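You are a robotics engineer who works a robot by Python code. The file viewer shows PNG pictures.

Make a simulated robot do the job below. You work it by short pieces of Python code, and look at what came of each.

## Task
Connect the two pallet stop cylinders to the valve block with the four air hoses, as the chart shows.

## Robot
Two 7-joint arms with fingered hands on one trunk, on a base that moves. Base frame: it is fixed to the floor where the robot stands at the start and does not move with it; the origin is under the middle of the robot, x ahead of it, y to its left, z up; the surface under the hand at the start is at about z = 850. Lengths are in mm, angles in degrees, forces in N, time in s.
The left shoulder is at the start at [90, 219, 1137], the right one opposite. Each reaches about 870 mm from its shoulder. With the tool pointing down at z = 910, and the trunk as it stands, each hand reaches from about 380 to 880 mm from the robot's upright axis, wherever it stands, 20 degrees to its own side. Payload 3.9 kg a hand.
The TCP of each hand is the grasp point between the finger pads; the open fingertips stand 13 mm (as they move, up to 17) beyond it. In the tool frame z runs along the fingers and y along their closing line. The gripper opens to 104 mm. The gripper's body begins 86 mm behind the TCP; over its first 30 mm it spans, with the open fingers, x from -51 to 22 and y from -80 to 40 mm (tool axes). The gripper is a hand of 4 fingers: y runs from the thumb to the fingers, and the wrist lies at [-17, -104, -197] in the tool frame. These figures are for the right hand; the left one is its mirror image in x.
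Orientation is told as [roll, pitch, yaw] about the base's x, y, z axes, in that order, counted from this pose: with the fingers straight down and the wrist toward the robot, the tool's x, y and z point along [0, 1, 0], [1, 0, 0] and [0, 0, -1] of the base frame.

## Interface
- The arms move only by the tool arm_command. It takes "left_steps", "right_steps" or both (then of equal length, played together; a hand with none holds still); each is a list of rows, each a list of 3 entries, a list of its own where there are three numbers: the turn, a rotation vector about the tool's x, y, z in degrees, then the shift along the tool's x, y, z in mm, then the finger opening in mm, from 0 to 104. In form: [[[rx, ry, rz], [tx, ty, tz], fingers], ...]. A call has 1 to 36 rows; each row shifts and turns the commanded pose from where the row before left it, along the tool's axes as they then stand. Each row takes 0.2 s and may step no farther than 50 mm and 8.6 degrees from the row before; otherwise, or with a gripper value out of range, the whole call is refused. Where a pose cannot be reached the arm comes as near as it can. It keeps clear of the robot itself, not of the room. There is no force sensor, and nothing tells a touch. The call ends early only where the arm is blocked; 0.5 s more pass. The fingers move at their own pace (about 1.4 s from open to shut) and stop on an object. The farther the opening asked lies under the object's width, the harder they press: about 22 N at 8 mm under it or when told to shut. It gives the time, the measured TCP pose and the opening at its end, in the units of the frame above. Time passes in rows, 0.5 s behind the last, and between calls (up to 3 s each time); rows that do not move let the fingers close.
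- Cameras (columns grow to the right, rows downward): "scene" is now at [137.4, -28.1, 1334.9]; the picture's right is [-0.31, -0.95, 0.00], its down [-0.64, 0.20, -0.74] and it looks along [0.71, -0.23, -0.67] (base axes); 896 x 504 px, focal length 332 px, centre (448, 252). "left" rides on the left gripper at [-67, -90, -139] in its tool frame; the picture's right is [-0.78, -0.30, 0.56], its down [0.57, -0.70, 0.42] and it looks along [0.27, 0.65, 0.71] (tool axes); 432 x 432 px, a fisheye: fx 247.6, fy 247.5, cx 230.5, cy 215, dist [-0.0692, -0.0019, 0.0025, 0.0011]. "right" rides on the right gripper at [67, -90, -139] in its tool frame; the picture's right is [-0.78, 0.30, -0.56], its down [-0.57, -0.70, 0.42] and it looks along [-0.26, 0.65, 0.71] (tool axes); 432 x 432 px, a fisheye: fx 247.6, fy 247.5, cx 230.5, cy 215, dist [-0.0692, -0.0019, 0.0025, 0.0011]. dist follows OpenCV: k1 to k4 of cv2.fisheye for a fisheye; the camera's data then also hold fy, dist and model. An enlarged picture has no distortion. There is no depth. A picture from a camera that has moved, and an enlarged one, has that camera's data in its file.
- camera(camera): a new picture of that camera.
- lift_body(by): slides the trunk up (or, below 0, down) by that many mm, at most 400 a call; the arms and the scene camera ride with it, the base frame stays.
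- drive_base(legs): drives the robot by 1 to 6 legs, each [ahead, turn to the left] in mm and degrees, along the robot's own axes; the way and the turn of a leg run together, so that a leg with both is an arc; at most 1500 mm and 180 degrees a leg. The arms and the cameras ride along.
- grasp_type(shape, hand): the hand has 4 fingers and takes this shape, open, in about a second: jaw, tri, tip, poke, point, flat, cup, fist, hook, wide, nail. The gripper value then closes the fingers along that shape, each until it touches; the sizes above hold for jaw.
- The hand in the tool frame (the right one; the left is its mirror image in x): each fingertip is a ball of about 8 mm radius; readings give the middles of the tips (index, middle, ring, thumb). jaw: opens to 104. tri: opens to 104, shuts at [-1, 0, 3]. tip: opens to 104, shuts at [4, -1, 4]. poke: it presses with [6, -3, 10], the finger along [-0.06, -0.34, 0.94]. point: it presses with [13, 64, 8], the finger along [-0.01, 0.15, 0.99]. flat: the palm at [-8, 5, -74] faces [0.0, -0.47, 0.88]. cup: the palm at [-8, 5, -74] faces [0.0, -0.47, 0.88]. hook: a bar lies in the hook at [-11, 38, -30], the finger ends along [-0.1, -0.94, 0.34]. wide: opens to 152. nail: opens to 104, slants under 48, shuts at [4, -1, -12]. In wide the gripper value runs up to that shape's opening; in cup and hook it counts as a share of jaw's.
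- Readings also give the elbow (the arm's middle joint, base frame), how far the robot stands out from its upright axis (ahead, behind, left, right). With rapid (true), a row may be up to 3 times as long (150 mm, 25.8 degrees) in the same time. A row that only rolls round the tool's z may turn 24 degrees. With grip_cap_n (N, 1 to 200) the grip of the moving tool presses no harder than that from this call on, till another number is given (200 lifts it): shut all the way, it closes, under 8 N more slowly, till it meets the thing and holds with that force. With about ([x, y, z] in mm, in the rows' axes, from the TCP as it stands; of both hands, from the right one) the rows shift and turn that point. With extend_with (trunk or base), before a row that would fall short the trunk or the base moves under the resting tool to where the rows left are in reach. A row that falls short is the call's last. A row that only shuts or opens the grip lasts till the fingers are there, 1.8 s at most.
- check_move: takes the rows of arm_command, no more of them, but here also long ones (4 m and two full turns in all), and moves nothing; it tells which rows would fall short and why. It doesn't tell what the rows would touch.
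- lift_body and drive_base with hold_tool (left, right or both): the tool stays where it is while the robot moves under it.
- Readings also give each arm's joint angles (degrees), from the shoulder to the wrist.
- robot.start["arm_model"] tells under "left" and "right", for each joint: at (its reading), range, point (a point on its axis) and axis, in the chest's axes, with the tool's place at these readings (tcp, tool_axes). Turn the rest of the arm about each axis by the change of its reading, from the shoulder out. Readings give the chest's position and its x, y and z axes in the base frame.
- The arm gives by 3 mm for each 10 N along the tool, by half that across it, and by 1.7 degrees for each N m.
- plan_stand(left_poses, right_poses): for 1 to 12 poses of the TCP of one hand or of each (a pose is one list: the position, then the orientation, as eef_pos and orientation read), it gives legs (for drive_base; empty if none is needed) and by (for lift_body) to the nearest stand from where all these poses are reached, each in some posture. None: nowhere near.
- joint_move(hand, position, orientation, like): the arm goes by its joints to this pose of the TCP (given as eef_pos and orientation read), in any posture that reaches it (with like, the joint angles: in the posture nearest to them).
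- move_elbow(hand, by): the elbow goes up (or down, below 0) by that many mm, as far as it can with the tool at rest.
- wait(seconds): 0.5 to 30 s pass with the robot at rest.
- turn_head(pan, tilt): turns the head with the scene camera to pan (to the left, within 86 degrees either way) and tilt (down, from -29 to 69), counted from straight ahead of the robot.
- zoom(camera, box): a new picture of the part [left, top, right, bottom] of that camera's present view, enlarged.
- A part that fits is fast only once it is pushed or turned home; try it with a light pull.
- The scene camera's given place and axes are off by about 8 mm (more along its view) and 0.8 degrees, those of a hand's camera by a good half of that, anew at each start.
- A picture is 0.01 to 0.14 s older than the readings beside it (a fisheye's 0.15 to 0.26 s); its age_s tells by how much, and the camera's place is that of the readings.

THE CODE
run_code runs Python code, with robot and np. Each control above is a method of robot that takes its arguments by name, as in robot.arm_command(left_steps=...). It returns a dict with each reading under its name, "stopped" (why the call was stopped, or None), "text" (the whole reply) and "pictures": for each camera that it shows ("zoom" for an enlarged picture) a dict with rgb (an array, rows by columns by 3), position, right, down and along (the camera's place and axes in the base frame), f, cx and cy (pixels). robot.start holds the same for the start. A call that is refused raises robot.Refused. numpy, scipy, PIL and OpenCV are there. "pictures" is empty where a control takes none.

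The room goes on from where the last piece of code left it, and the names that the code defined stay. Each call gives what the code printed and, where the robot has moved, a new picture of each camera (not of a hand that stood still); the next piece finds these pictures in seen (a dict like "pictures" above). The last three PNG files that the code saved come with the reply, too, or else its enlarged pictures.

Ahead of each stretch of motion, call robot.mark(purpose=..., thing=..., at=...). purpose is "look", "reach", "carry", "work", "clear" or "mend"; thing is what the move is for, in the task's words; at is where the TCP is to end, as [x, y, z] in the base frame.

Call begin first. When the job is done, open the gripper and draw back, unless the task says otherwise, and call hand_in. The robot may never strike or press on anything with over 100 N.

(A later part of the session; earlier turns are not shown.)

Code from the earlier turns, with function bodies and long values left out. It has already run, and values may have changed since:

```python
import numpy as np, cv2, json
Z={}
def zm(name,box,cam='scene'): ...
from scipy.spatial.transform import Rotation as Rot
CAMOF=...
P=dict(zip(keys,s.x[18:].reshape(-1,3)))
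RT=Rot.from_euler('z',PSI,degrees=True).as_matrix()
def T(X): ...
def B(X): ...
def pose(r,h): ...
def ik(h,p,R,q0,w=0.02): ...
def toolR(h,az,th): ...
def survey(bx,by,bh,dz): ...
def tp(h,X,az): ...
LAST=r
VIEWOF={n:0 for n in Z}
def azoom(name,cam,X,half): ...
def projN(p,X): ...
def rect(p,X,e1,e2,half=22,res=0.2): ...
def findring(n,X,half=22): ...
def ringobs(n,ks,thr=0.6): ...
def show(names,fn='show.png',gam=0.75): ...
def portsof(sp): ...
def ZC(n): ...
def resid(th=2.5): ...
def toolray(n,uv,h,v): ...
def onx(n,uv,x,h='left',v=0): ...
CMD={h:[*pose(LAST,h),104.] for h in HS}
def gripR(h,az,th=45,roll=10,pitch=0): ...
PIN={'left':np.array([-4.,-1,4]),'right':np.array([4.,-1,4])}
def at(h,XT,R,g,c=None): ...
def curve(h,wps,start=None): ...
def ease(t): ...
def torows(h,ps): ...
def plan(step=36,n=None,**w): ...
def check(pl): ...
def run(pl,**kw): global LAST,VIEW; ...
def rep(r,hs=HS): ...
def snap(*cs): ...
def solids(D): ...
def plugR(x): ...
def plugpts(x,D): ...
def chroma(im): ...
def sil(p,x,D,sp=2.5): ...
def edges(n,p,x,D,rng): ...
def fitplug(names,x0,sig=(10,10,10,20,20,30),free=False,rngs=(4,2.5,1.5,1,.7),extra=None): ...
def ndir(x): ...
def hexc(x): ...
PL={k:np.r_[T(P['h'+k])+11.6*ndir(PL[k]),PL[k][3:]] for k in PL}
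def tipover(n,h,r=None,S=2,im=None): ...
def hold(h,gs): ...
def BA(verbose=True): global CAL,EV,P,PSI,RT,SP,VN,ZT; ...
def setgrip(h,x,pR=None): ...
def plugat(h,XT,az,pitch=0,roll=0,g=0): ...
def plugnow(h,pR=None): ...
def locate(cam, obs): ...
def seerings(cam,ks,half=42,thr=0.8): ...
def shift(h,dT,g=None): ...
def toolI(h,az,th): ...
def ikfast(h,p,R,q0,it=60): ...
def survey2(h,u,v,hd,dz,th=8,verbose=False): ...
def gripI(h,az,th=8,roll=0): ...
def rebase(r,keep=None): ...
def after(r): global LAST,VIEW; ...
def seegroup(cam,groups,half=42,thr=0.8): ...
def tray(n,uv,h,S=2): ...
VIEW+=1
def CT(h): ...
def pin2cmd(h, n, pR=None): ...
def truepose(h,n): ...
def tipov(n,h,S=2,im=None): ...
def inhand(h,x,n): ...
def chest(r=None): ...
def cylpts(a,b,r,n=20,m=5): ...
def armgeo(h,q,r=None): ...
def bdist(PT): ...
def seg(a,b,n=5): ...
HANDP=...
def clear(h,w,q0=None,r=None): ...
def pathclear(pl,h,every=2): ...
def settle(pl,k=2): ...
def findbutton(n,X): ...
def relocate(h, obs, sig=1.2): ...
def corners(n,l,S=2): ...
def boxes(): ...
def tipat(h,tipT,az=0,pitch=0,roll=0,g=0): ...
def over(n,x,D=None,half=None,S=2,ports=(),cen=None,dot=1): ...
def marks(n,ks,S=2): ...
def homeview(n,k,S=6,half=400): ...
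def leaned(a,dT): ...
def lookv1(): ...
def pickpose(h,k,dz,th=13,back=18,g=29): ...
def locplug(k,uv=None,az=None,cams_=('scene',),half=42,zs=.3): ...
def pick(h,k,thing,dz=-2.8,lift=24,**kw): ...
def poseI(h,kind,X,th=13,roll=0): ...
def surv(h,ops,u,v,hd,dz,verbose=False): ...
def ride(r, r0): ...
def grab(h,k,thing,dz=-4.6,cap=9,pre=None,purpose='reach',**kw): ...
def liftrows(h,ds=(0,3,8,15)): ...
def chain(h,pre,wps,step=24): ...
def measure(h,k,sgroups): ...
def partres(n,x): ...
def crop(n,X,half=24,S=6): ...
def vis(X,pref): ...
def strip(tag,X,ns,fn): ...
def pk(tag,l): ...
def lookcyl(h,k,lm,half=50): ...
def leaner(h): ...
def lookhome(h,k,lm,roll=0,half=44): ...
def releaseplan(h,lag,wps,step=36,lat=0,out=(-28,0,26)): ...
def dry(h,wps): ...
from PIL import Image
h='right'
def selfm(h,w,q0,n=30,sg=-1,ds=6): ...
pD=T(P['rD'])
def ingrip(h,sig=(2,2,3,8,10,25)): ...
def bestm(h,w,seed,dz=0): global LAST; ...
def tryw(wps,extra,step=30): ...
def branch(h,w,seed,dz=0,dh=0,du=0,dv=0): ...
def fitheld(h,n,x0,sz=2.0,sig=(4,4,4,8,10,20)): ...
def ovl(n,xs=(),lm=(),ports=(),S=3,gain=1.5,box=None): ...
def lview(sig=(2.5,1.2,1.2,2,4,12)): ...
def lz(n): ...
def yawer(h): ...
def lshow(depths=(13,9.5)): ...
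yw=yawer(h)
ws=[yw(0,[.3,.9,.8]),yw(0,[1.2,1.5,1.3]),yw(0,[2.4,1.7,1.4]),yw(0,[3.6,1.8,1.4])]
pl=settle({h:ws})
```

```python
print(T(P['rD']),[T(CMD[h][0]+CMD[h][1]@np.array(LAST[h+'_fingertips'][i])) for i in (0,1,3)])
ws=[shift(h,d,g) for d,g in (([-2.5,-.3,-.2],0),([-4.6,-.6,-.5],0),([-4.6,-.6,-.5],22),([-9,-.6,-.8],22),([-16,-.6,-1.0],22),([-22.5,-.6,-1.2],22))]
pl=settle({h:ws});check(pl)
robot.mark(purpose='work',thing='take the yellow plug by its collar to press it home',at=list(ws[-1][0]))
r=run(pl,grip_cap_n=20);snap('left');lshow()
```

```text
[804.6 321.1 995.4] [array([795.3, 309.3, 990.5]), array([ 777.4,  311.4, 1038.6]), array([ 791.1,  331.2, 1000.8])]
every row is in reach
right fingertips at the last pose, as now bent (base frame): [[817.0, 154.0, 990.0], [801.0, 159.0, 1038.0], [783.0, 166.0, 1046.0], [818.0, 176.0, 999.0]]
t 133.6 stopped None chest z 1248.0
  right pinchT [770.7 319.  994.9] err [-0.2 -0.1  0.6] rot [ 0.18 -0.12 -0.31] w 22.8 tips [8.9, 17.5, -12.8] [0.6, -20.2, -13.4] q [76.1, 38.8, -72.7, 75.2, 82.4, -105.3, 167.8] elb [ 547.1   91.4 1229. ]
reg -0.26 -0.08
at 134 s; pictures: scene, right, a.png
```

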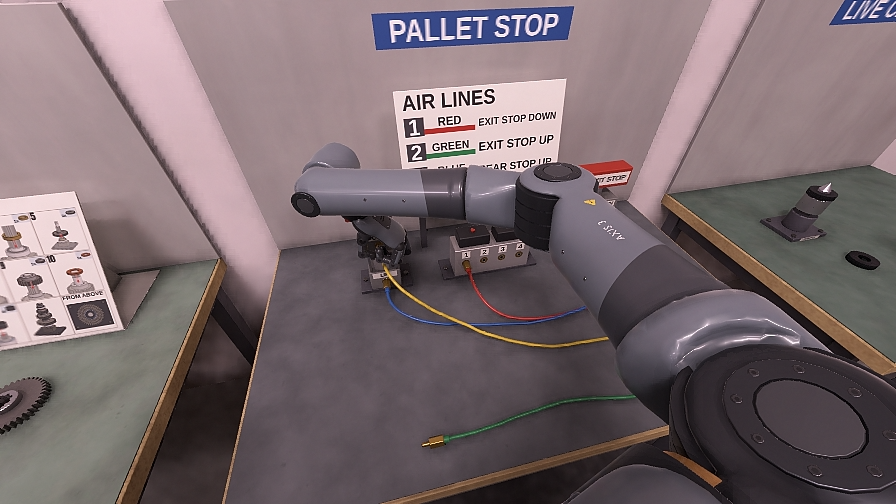

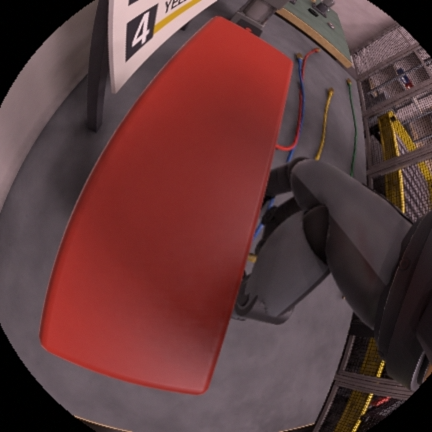

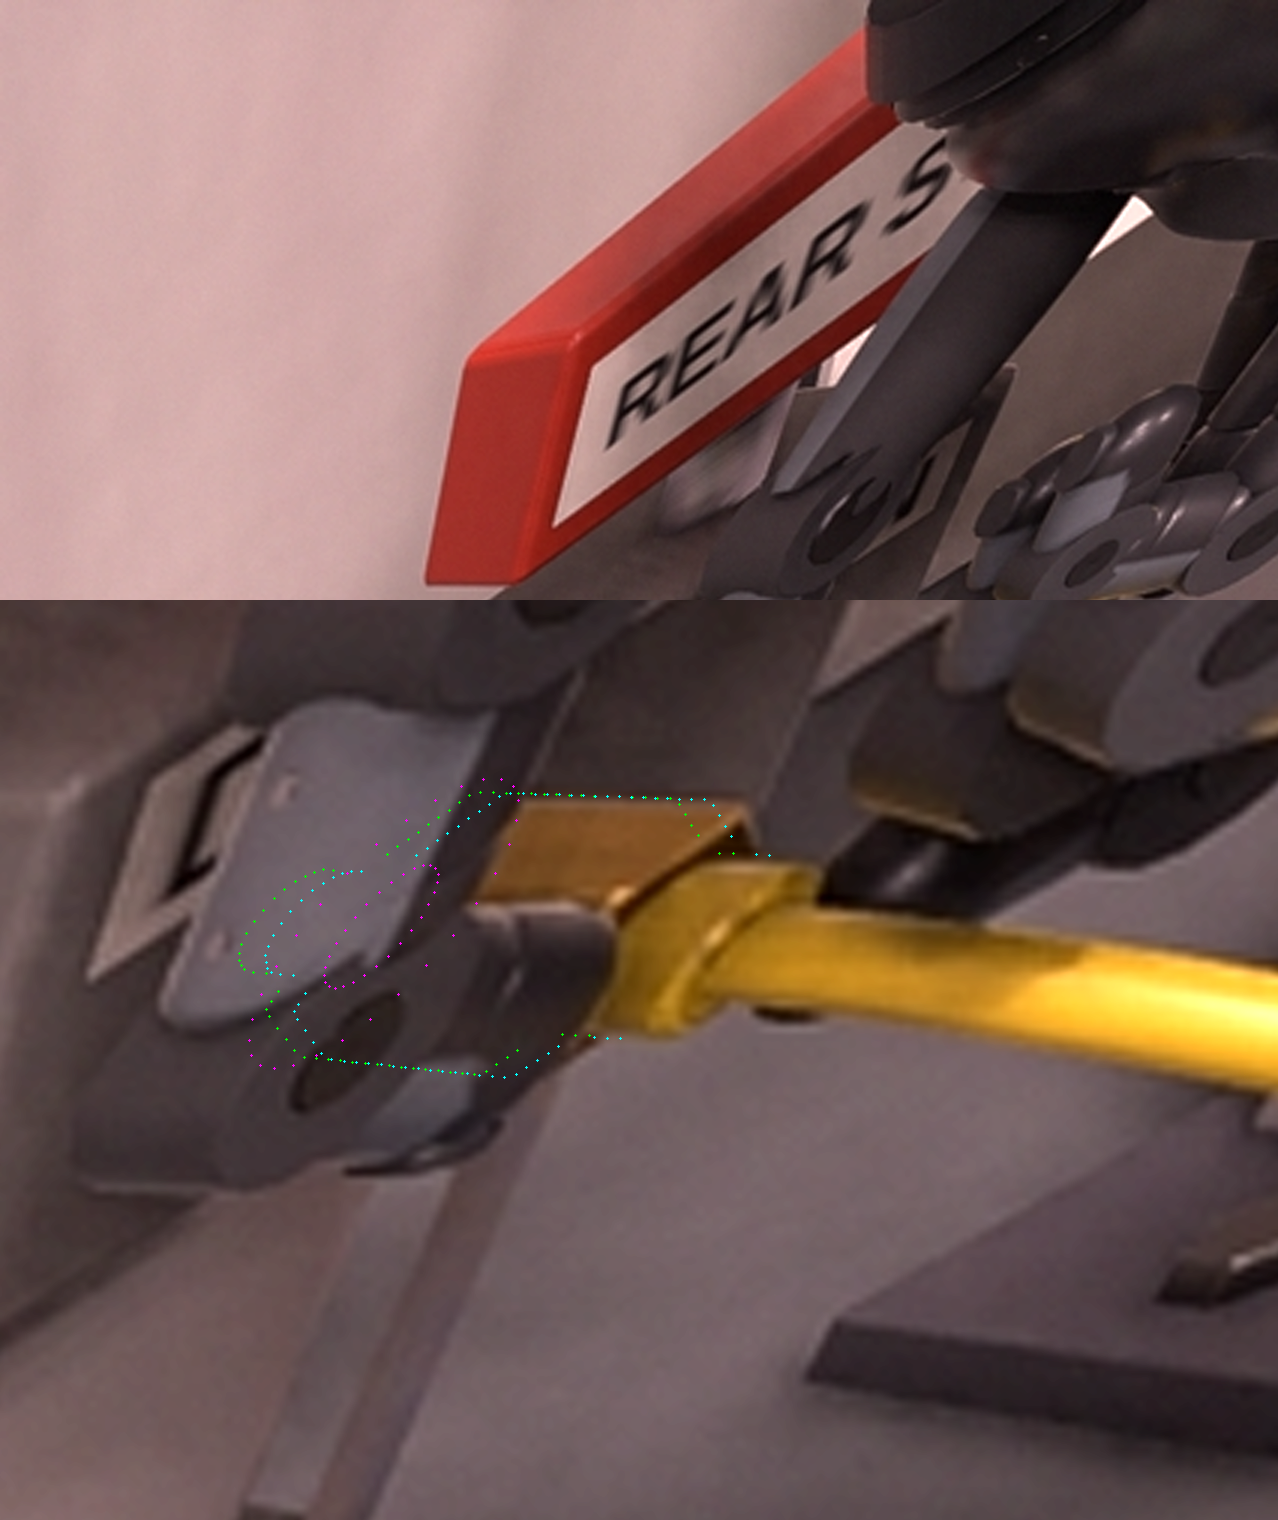

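```python
yw=yawer(h)
ws=[yw(-1.5,[-1,.3,0],22),yw(-2,[-1.2,.5,0],22),yw(-2,[-1.2,.5,0],0)]+[yw(-2,[d,.5+.08*max(d,0),0.2],0) for d in (1.5,4,6.5,9,11,12.5)]
pl=settle({h:ws});check(pl);print(clear(h,ws[-1]))
robot.mark(purpose='work',thing='press the yellow plug home in REAR STOP DOWN',at=list(ws[-1][0]))
r=run(pl,grip_cap_n=20);snap('left');lshow()
```

```text
every row is in reach
right fingertips at the last pose, as now bent (base frame): [[827.0, 145.0, 989.0], [815.0, 163.0, 1028.0], [799.0, 172.0, 1038.0], [835.0, 181.0, 1001.0]]
(array([ 100.4,   33.7, -111.8,   66.7,  115.3,  -85.7,  161.9]), np.float64(0.0), 'arm', (29.4, 'rhead'), 'cam', (41.3, 'rhead'), 'hand', (4.0, 'rup'))
t 136.8 stopped None chest z 1248.6
  right pinchT [777.3 320.3 993. ] err [-6.1 -0.2 -1.4] rot [ 0.26  0.06 -0.68] w 5.3 tips [7.9, 8.8, -12.0] [-0.9, -9.7, -14.9] q [76.6, 36.2, -72.5, 69.8, 82.9, -105.7, 167.2] elb [ 549.2  106.5 1228.8]
reg -2.91 1.6
at 137 s; pictures: scene, right, a.png
```

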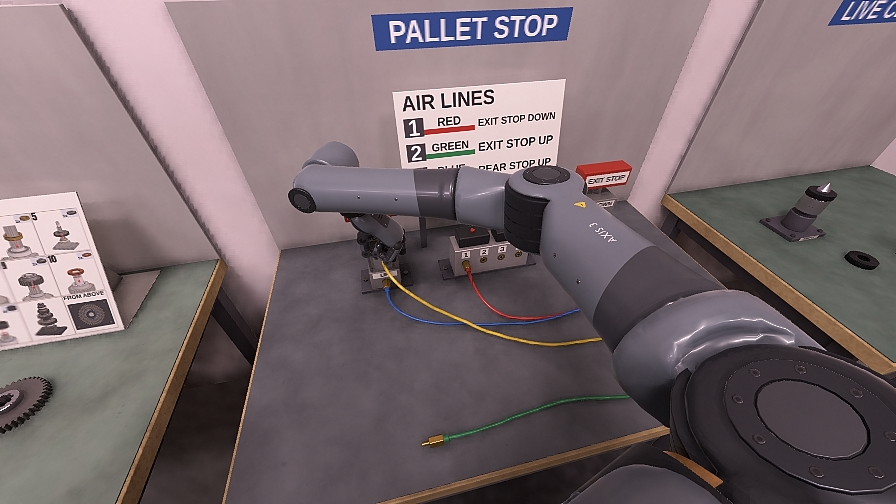

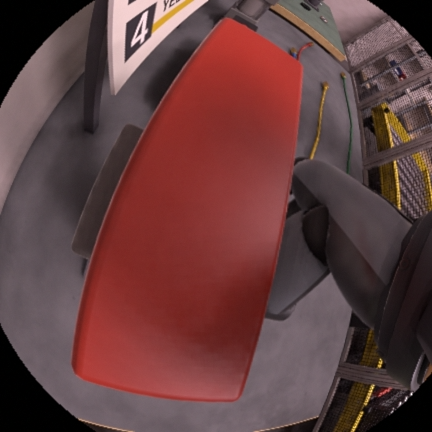

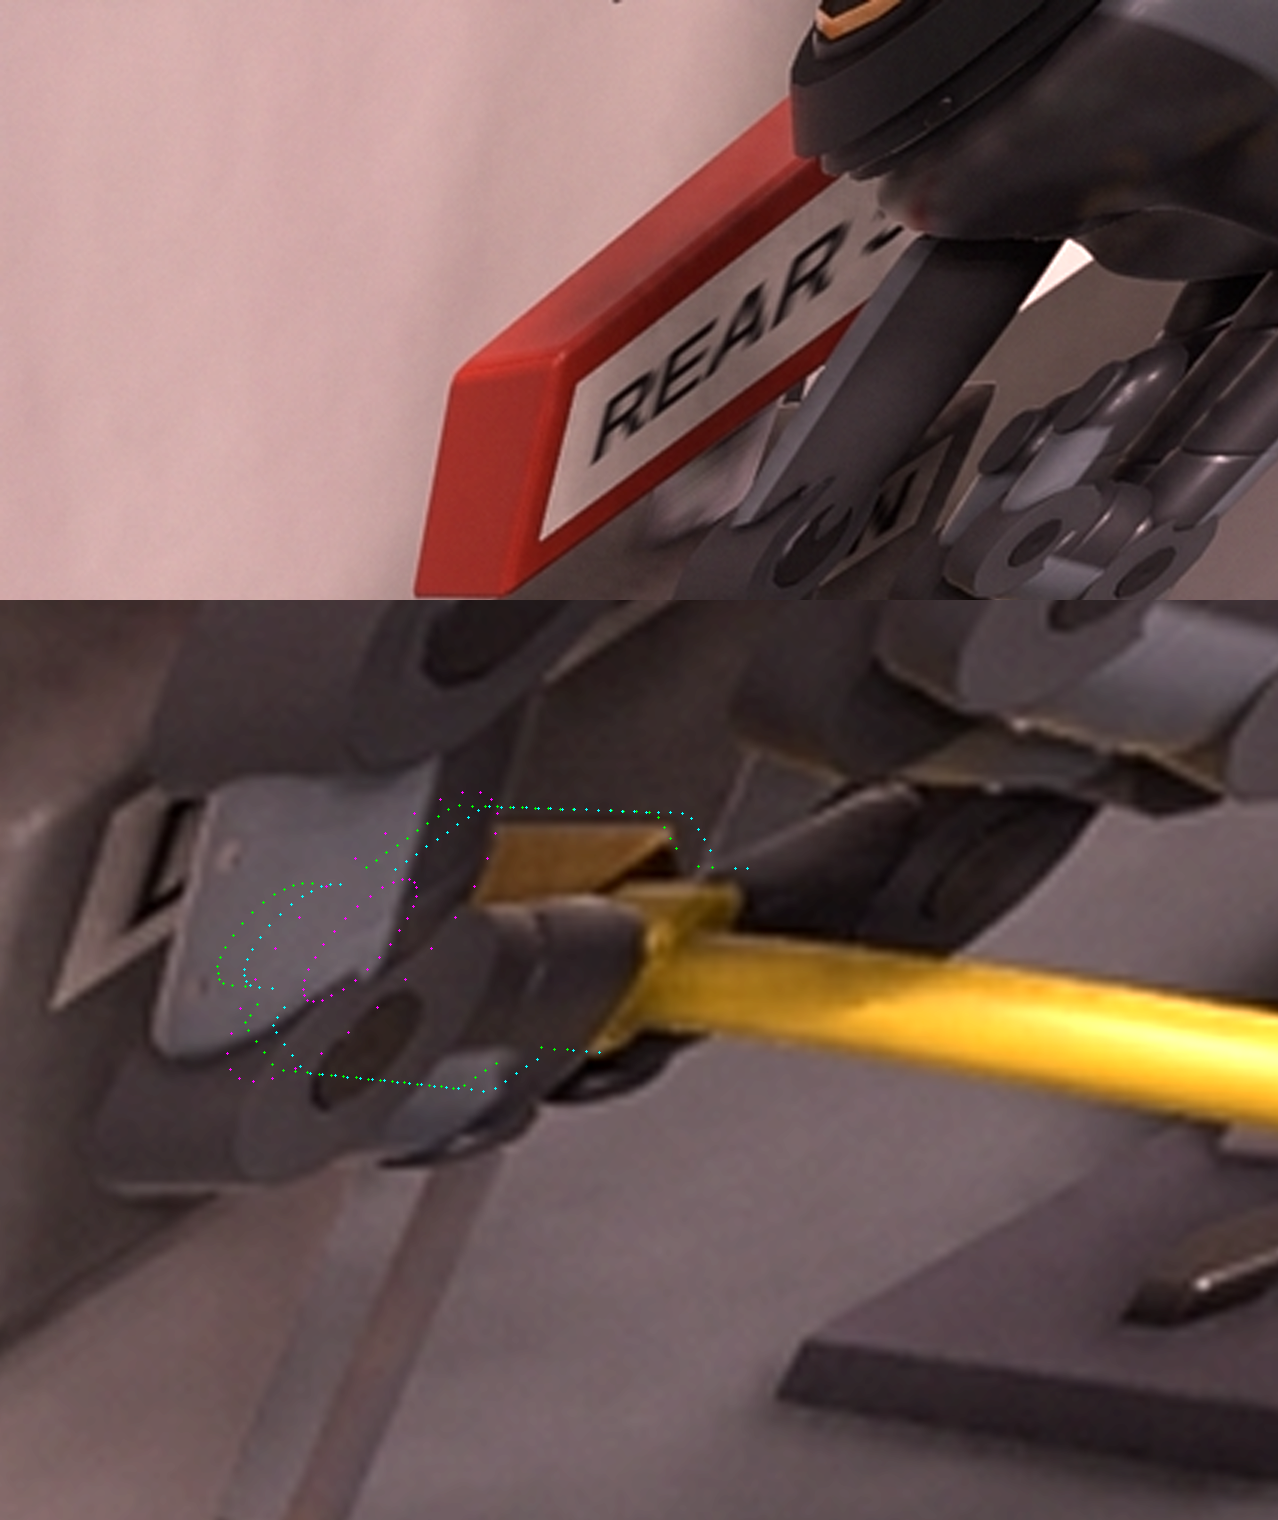

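```python
snap('scene');seegroup('scene',[['v2','v3'],['eD']]);ims=locplug('grnL');show(ims,'a.png',1)
def relplan(h,lag,wps,yaw=0,out=(-22,0,26),step=36,lat=0):
    pre=[shift(h,d,g) for d,g in (([-lag*.55,0,0],0),([-lag-1,lat*.5,0],0),([-lag-3.5,lat,0],0),([-lag-3.5,lat,0],0),([-lag-3.5,lat,0],18),([-lag-4,lat,1],29))]
    p,R,_=pre[-1];c=p+R@PIN[h];Q=Rot.from_euler('z',yaw,degrees=True).as_matrix()
    return chain(h,pre,[[c+B(out)-Q@R@PIN[h],Q@R,29]]+wps,step)
wg=pickpose(h,'grnL',28,th=11,back=20)
pl=settle(relplan(h,6,[at(h,[660,322,1005],gripI(h,42,10,8),29),at(h,[520,290,935],gripI(h,70,11,0),29),wg],yaw=10,out=(-20,2,24),step=40));print(len(pl[h]));check(pl);pathclear(pl,h)
```

```text
s48v2 v2 0.96 [-0.1 -0.4]
s48v2 v3 0.96 [-0.2 -0.4]
s48eD eD 0.06 [10.  -9.9]
VN ('scene', 48) [ 0.03  0.1  -0.02 -0.01  0.    0.  ] res [-0.  0.  0.  0.]
grnL [442.8 283.9 857.4  91.2   3.5   0.7] [158] 0.53
27
every row is in reach
right fingertips at the last pose, as now bent (base frame): [[497.0, 175.0, 885.0], [475.0, 155.0, 926.0], [464.0, 138.0, 929.0], [475.0, 175.0, 886.0]]
clear {'arm': (31.6, 'rhead'), 'cam': (39.5, 'rhead'), 'hand': (6.0, 'rup')} ik err 0 end q [-36.  23. -49. 138. -42. -74.  75.]
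at 137 s; pictures: scene, a.png
```

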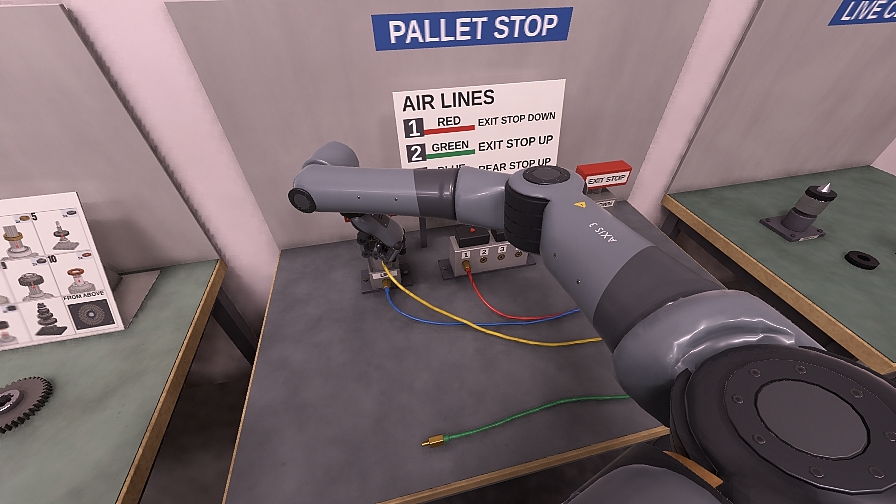

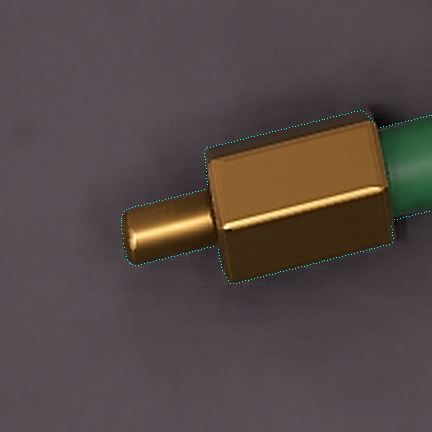

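```python
PL['grnL'][4:]=0
rows=pl[h];pre={h:rows[:6]};post={h:rows[6:]}
robot.mark(purpose='work',thing='light pull on the yellow plug, then let go',at=list(rows[5][0]))
r=run(pre,grip_cap_n=7)
robot.mark(purpose='reach',thing='green hose, left plug',at=list(pickpose(h,'grnL',0,th=11,back=20)[0]))
r=run(post);snap('left','right','scene')
def hoverfit(h,k):
    x0=PL[k].copy();n='%s%df'%(h[0],VIEW);azoom(n,h,B(hexc(x0)),45);pin2cmd(h,n)
    x,D,ne,e=fitplug([n],x0,sig=(4,4,.3,8,2,15));print(x0,x,ne,round(e,2));return x,tipov(n,h,im=over(n,x,half=432))
x,im=hoverfit(h,'grnL');Image.fromarray(im).save('b.png');lshow()
azoom('sh','scene',P['rD']+B([-15,0,0]),42);Image.fromarray(homeview('sh','rD')).save('c.png')
```

```text
t 139.2 stopped None chest z 1247.6
  right pinchT [773.  321.6 995.5] err [-0.5  1.1  0.1] rot [ 0.33 -0.06 -0.3 ] w 28.9 tips [9.0, 21.9, -11.6] [0.0, -22.3, -12.4] q [76.4, 37.3, -72.0, 72.4, 82.9, -106.1, 168.4] elb [ 544.7  102.3 1230.4]
t 143.9 stopped None chest z 1248.2
  right pinchT [443.2 264.9 884.5] err [ 0.1  1.  -1.2] rot [ 0.15 -0.24 -0.47] w 28.9 tips [9.0, 21.9, -11.6] [0.0, -22.3, -12.4] q [13.4, 59.9, -84.9, 143.4, -20.6, -94.1, 122.7] elb [ 362.4 -104.2 1088.2]
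[442.8 283.9 857.4  91.2   0.    0. ] [442.7 281.1 857.4  90.3   0.2  -2.2] [194] 0.31
reg -0.2 -0.12
crop [2299 1174]
at 144 s; pictures: scene, right, b.png, a.png, c.png
```

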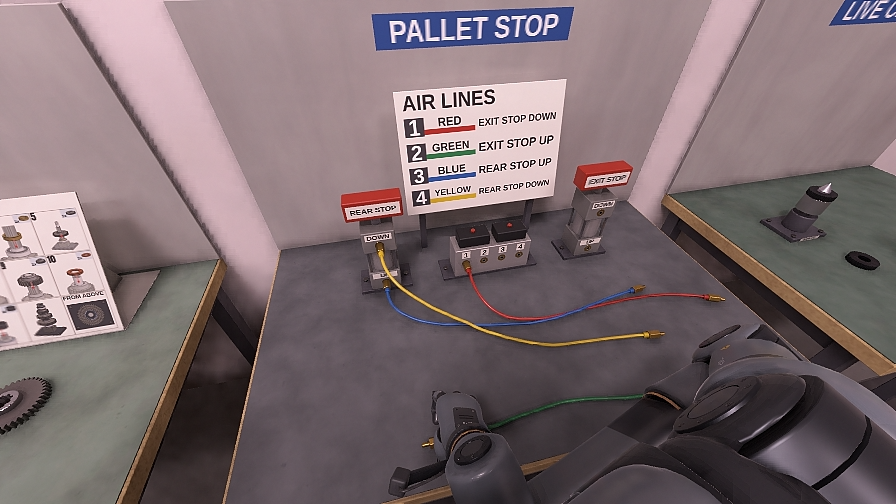

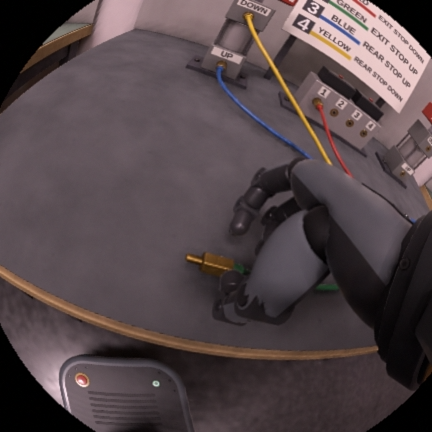

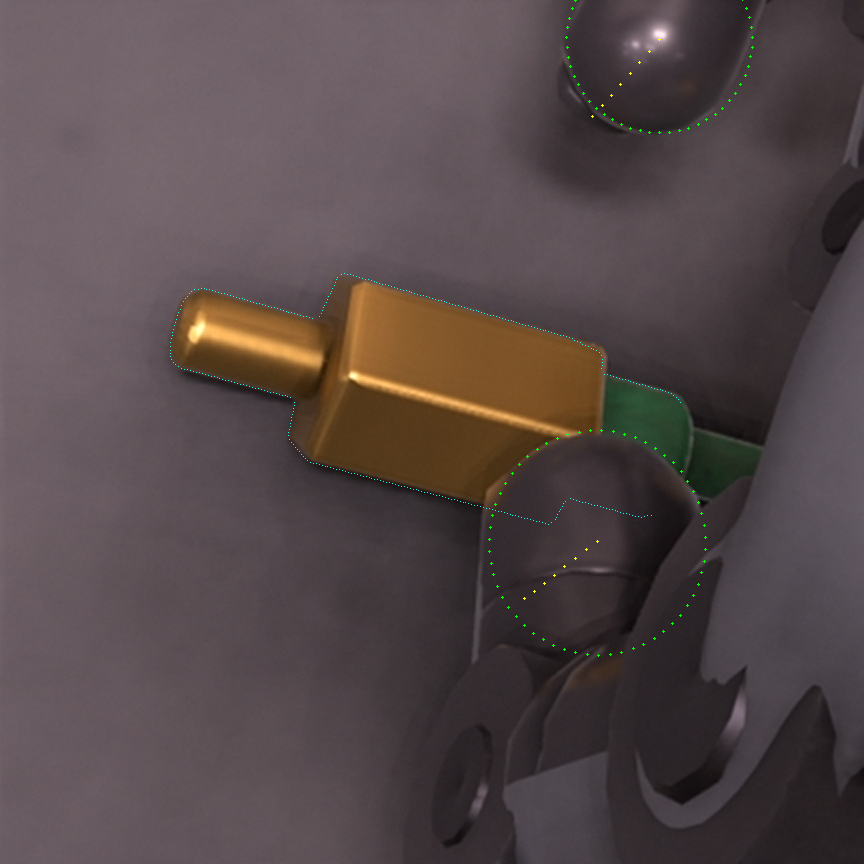

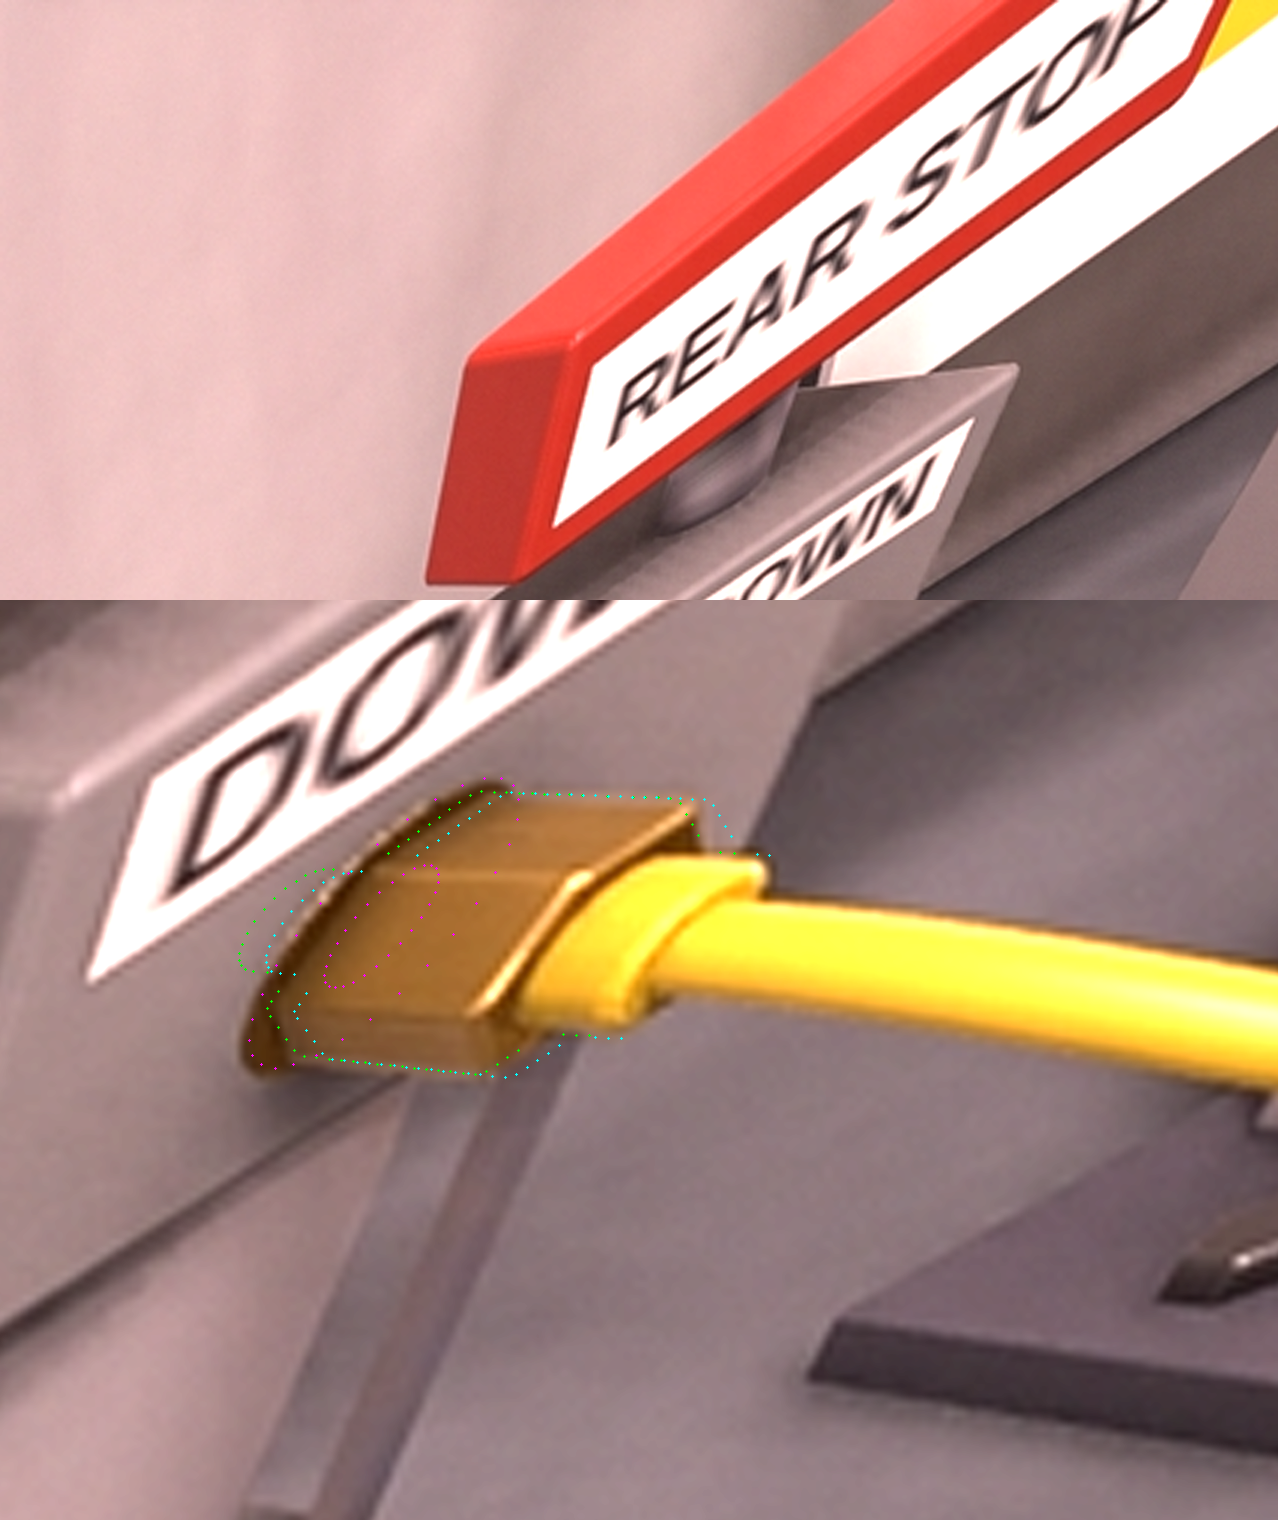

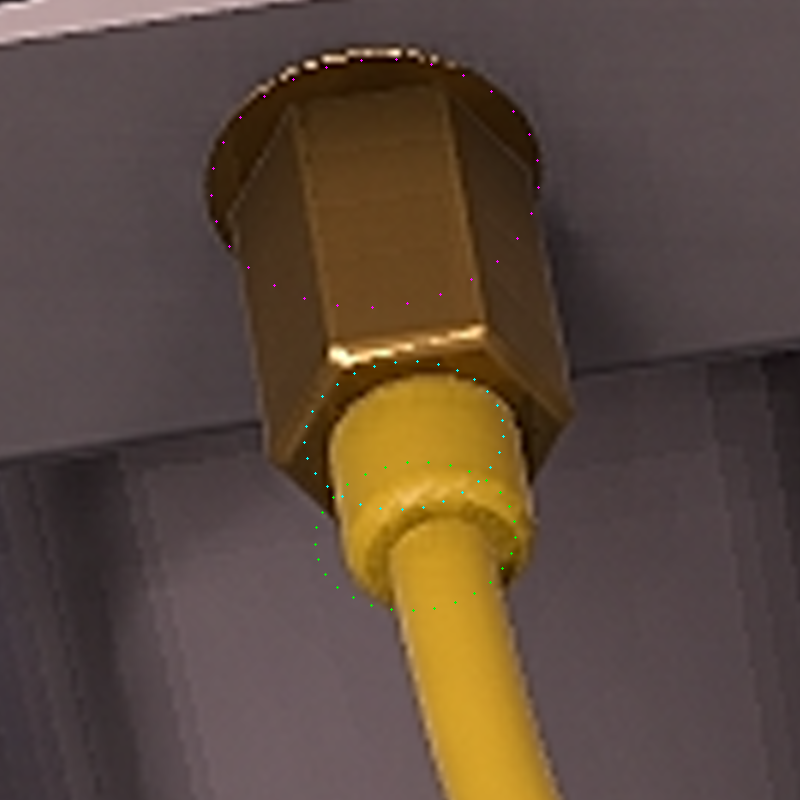

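```python
PL['grnL']=np.r_[x[:4],0,0]
def grab2(h,k,thing,back=21.5,dz=-4.6,th=11,purpose='reach'):
    w1=pickpose(h,k,13,th=th,back=back);w2=pickpose(h,k,dz,th=th,back=back)
    pl=plan(step=11,**{h:[w1,w2]});p,R,_=w2
    pl[h]+=[[p,R,28],[p,R,28],[p,R,0],[p,R,0]]
    robot.mark(purpose=purpose,thing=thing,at=list(p));r=run(pl,grip_cap_n=10);snap(h)
    x0=PL[k].copy();x0[2]-=4.5;n='%s%df'%(h[0],VIEW);azoom(n,h,B(x0[:3]-8*ndir(x0)),45);pin2cmd(h,n)
    x,D,ne,e=fitplug([n],x0,sig=(2,2,2,8,10,20));print(x,ne,round(e,2));inhand(h,x,n);setgrip(h,x)
    show([tipov(n,h,im=over(n,x,half=432))],'a.png',.6);return x
x=grab2(h,'grnL','green hose, left plug',back=21.5)
```

```text
t 146.2 stopped None chest z 1251.2
  right pinchT [440.2 263.  858.8] err [-2.7  3.5  5.7] rot [ 0.39 -0.1  -0.51] w 16.3 tips [8.1, 11.6, -11.5] [1.0, -19.0, -14.0] q [12.3, 59.2, -86.3, 138.8, -22.3, -91.0, 125.6] elb [ 359.  -107.2 1083. ]
[440.1 280.3 854.1  94.6   0.9  -2.9] [237] 0.49
  tips in plug frame [array([-20.8, -14.1,  -0.9]), array([-18.2,  17.3,  -0.1])] origin in tool [23.3 -8.3 -9.9] dir [ 0.936 -0.314  0.163] roll -2.9
at 146 s; pictures: scene, right, a.png
```

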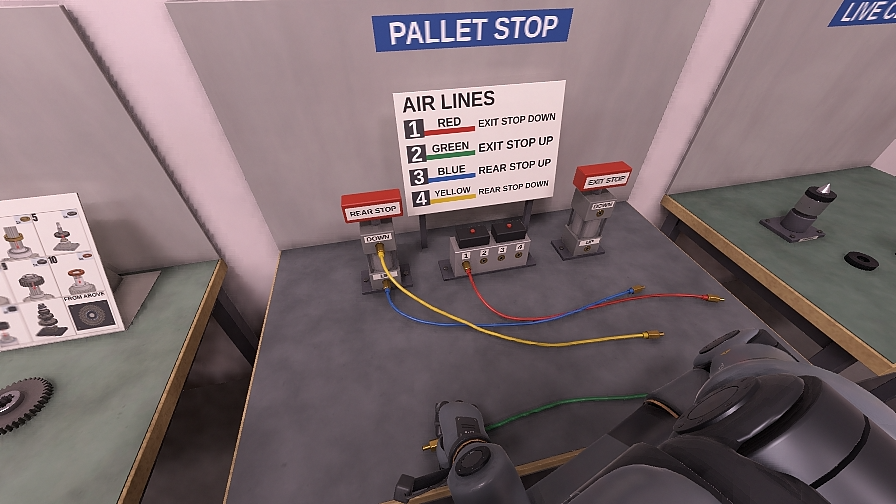

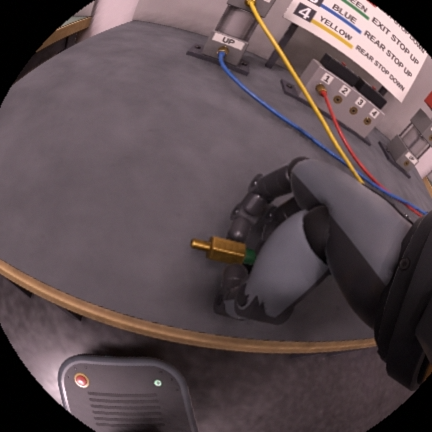

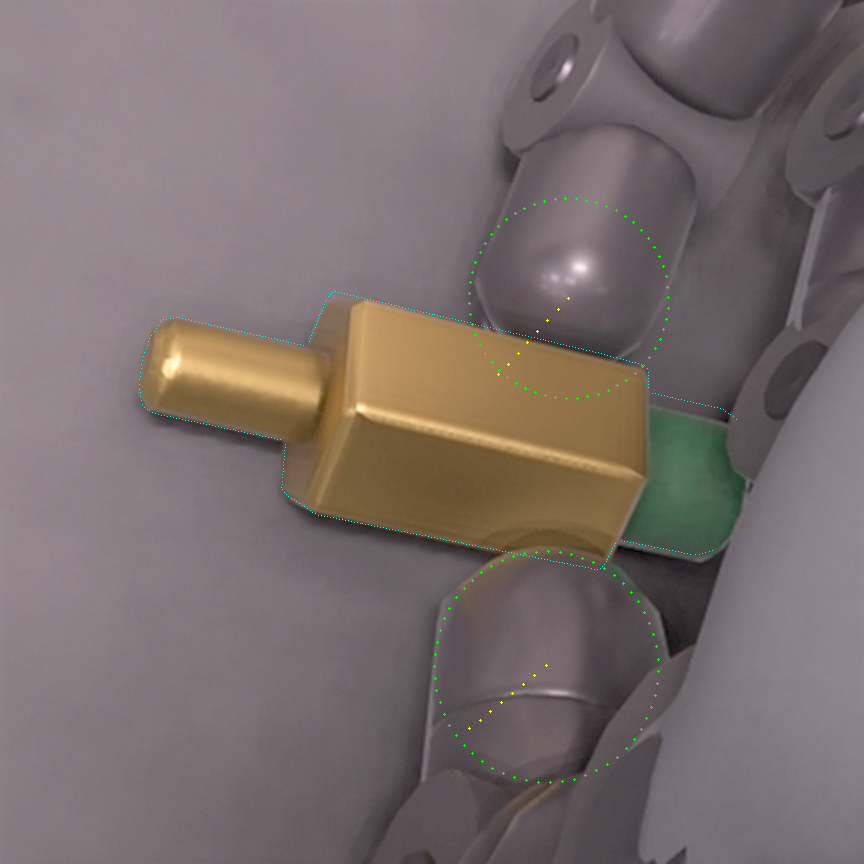

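```python
r=run({h:hold(h,[0,0])},grip_cap_n=20);snap(h);x=ingrip(h)
```

```text
t 147.1 stopped None chest z 1249.4
  right pinchT [440.1 263.9 857.4] err [-2.7  4.4  4.3] rot [ 0.39 -0.1  -0.51] w 12.7 tips [8.0, 9.5, -13.7] [0.5, -16.4, -14.8] q [12.3, 59.0, -86.3, 138.6, -22.2, -91.0, 125.7] elb [ 354.6 -105.4 1083.5]
[438.6 279.3 854.1  95.9   0.5 -13.3] [213] 0.33
  tips in plug frame [array([-20. , -13.2,   1.1]), array([-18.5,  13.8,   0.5])] origin in tool [ 22.1  -9.6 -10.2] dir [ 0.927 -0.335  0.168] roll -13.3
at 147 s; pictures: scene, right, a.png
```

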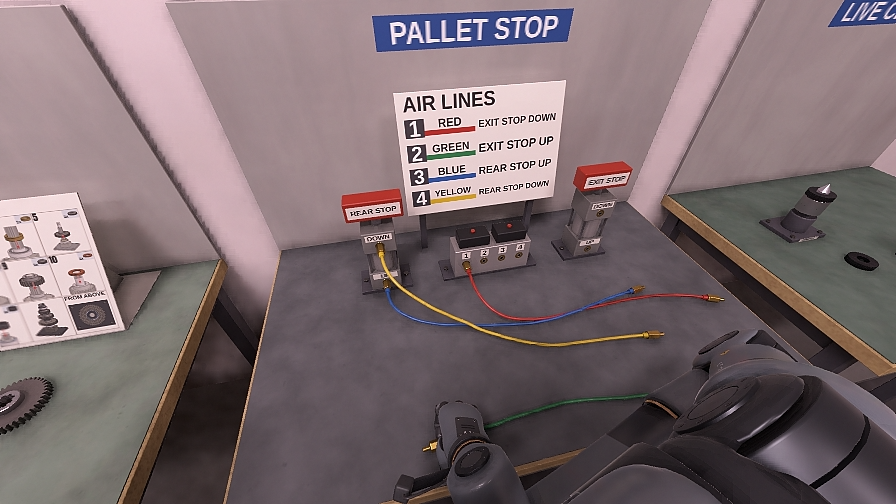

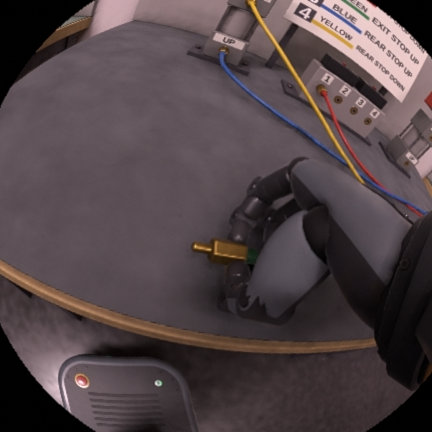

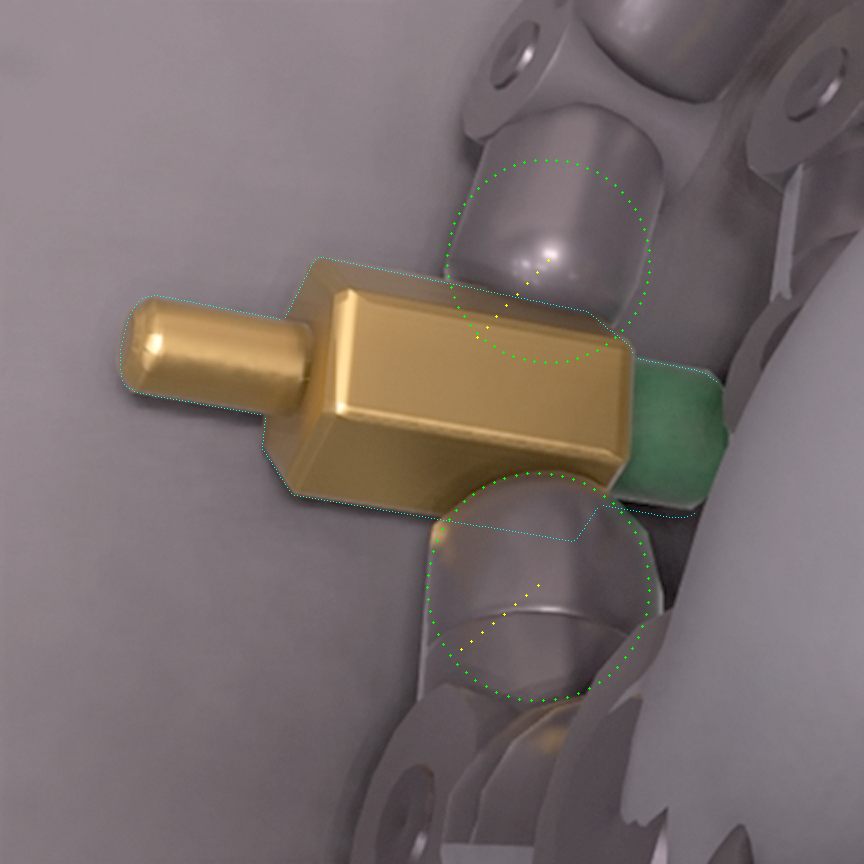

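```python
print(HANDP.shape,HANDP.min(0),HANDP.max(0))
xg=x.copy();xg[4]=5;setgrip(h,xg);p2=T(P['v2'])
def segd(PT,a,b,r):
    a=np.array(a,float);b=np.array(b,float);t=np.clip((PT-a)@(b-a)/((b-a)@(b-a)),0,1);return round(float(np.linalg.norm(PT-a-t[:,None]*(b-a),axis=1).min()-r),1)
def handpts(h,w):
    return (w[0]+(HANDP*np.array([1 if h=='right' else -1,1,1]))@w[1].T)@RT
def nbr(h,w,k):
    p=T(P[k]);H_=handpts(h,w);return segd(H_,p,p+[-23,0,0],9),segd(H_,p+[-23,0,0],p+[-75,0,-6],5)
for roll in (10,18,25,32):
    for d in (-13,0):
        w=plugat(h,p2+[d,0,0],0,0,roll);o=clear(h,w,[70,45,-70,60,70,-100,150]);print(roll,d,o[0].round(0),o[1:],'v1 plug',nbr(h,w,'v1'))
```

```text
(58, 3) [ -42.  -80. -116.] [ 24.  46. -12.]
10 -13 [  49.   58.  -62.   84.   62. -104.  161.] (np.float64(0.0), 'arm', (42.8, 'sol'), 'cam', (36.9, 'chart1035'), 'hand', (9.1, 'sol')) v1 plug (5.9, 12.9)
10 0 [  53.   57.  -65.   80.   64. -102.  160.] (np.float64(0.0), 'arm', (36.4, 'sol'), 'cam', (24.5, 'chart1035'), 'hand', (-2.9, 'valve')) v1 plug (5.9, 22.4)
18 -13 [ 49.  62. -60.  87.  69. -97. 159.] (np.float64(0.0), 'arm', (48.2, 'sol'), 'cam', (38.6, 'chart1050'), 'hand', (10.0, 'sol')) v1 plug (10.7, 17.1)
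18 0 [ 52.  61. -64.  83.  70. -96. 158.] (np.float64(0.0), 'arm', (43.4, 'sol'), 'cam', (25.7, 'chart1050'), 'hand', (-2.7, 'valve')) v1 plug (10.7, 24.9)
25 -13 [ 49.  66. -62.  88.  75. -91. 157.] (np.float64(0.0), 'arm', (51.5, 'sol'), 'cam', (38.9, 'chart1050'), 'hand', (10.2, 'valve')) v1 plug (15.1, 21.1)
25 0 [ 52.  64. -64.  84.  76. -90. 155.] (np.float64(0.0), 'arm', (47.7, 'sol'), 'cam', (26.1, 'chart1050'), 'hand', (-2.7, 'valve')) v1 plug (15.1, 27.4)
32 -13 [ 49.  69. -62.  88.  82. -85. 153.] (np.float64(0.0), 'arm', (52.8, 'sol'), 'cam', (39.0, 'chart1050'), 'hand', (10.3, 'valve')) v1 plug (19.6, 24.9)
32 0 [ 51.  67. -64.  84.  82. -85. 151.] (np.float64(0.0), 'arm', (49.5, 'sol'), 'cam', (26.2, 'chart1050'), 'hand', (-2.5, 'valve')) v1 plug (19.6, 30.2)
at 147 s; pictures: none, as the robot has not moved
```

```python
wps=[plugat(h,[470,245,905],92),plugat(h,[580,150,955],68,0,8),plugat(h,[700,90,940],25,0,16),plugat(h,p2+[-27,0,0],0,0,18)]
pl=settle(chain(h,liftrows(h,(1,4,9,16)),wps,step=33));print(len(pl[h]));check(pl);pathclear(pl,h)
print(robot.check_move(right_steps=torows(h,pl[h][:-2]+[plugat(h,p2+[8,0,0],0,0,18)]))['text'])
```

```text
30
every row is in reach
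right fingertips at the last pose, as now bent (base frame): [[755.0, -81.0, 897.0], [740.0, -69.0, 938.0], [724.0, -58.0, 946.0], [761.0, -56.0, 904.0]]
clear {'arm': (43.5, 'rhead'), 'cam': (52.2, 'chart1035'), 'hand': (23.5, 'sol')} ik err 0 end q [ 48. -14.  53.  70. -61. -99.  96.]
every row is in reach
right fingertips at the last pose, as now bent (base frame): [[789.0, -88.0, 897.0], [774.0, -76.0, 938.0], [759.0, -65.0, 946.0], [795.0, -63.0, 904.0]]
at 147 s; pictures: scene
```

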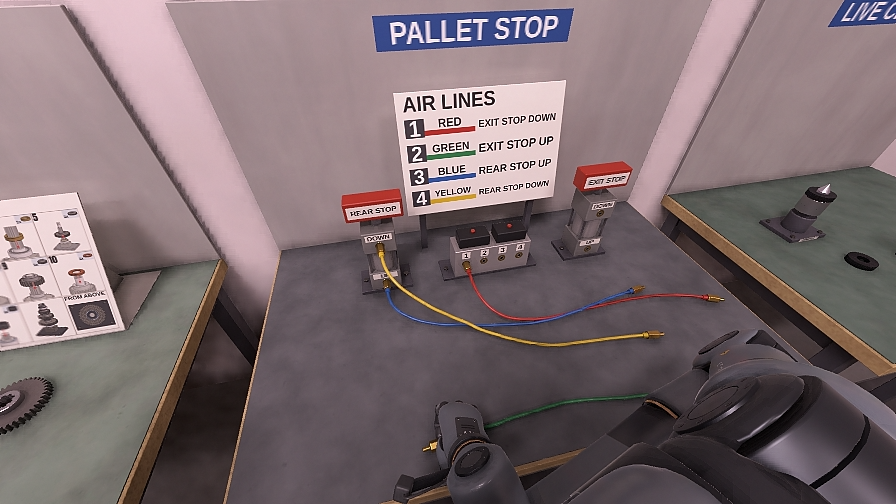

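```python
robot.mark(purpose='carry',thing='green hose, left plug to valve port 2',at=list(plugat(h,p2,0,0,18)[0]))
r=run(pl,grip_cap_n=20);snap(h,'scene','left')
def meas2(h,k,sgroups,usecmd=True):
    x0=plugnow(h);n='%s%df'%(h[0],VIEW);s_='s%df'%VIEW;azoom(n,h,B(x0[:3]),50)
    if usecmd: pin2cmd(h,n)
    if sgroups: seegroup('scene',sgroups)
    azoom(s_,'scene',B(x0[:3]+[10,0,0]),42);best=None
    for dr,dp in ((0,0),(-18,4),(18,4)):
        y=x0.copy();y[5]+=dr;y[4]+=dp;o=fitplug([n],y,sig=(2,2,2,8,10,20))
        if best is None or sum(o[2])/o[3]**.3>sum(best[2])/best[3]**.3:best=o
    x,D,ne,e=best;print('hand cam',x,ne,round(e,2),'tip-port',x[:3]+13*ndir(x)-T(P[k]));inhand(h,x,n)
    x=fitheld(h,n,x);print('tip-port',x[:3]+13*ndir(x)-T(P[k]))
    show([tipov(n,h,im=over(n,x,half=432,ports=[k])),over(s_,x,half=432,S=4,ports=[k])],'a.png',.8);return x,n,s_
x,n,s_=meas2(h,'v2',[['eU','eD']])
```

```text
t 153.3 stopped None chest z 1249.1
  right pinchT [755.8  76.  897.9] err [-1.7 -0.9 -1.6] rot [ 0.07 -0.16 -0.06] w 9.0 tips [7.6, 10.4, -10.6] [-0.5, -15.3, -13.3] q [33.7, -0.4, 21.8, 73.8, -31.3, -112.3, 107.7] elb [ 418.9  163.  1025.4]
s53eU eU 0.96 [-0.2 -0.4]
s53eU eD 0.96 [-0.2 -0.3]
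VN ('scene', 53) [ 0.04  0.1   0.02 -0.01  0.    0.01] res [-0. -0.  0.  0.]
hand cam [777.4  78.  895.3   0.6  -1.3  60.9] [168] 0.4 tip-port [-14.3  -1.2  -4.4]
  tips in plug frame [array([-20.1, -11.8,  -1.1]), array([-19.3,  13.7,   8.1])] origin in tool [22.2 -7.3 -6.6] dir [ 0.935 -0.336  0.115] roll 60.9
held fit [778.6  78.7 898.8  -0.2  -0.9  64.1] [168] 0.47
  tips in plug frame [array([-21.1, -12.8,  -4.5]), array([-20.6,  12.7,   4.6])] origin in tool [23.1 -9.2 -9.7] dir [ 0.94  -0.325  0.106] roll 64.1
tip-port [-13.1  -0.7  -0.8]
at 153 s; pictures: scene, right, a.png
```

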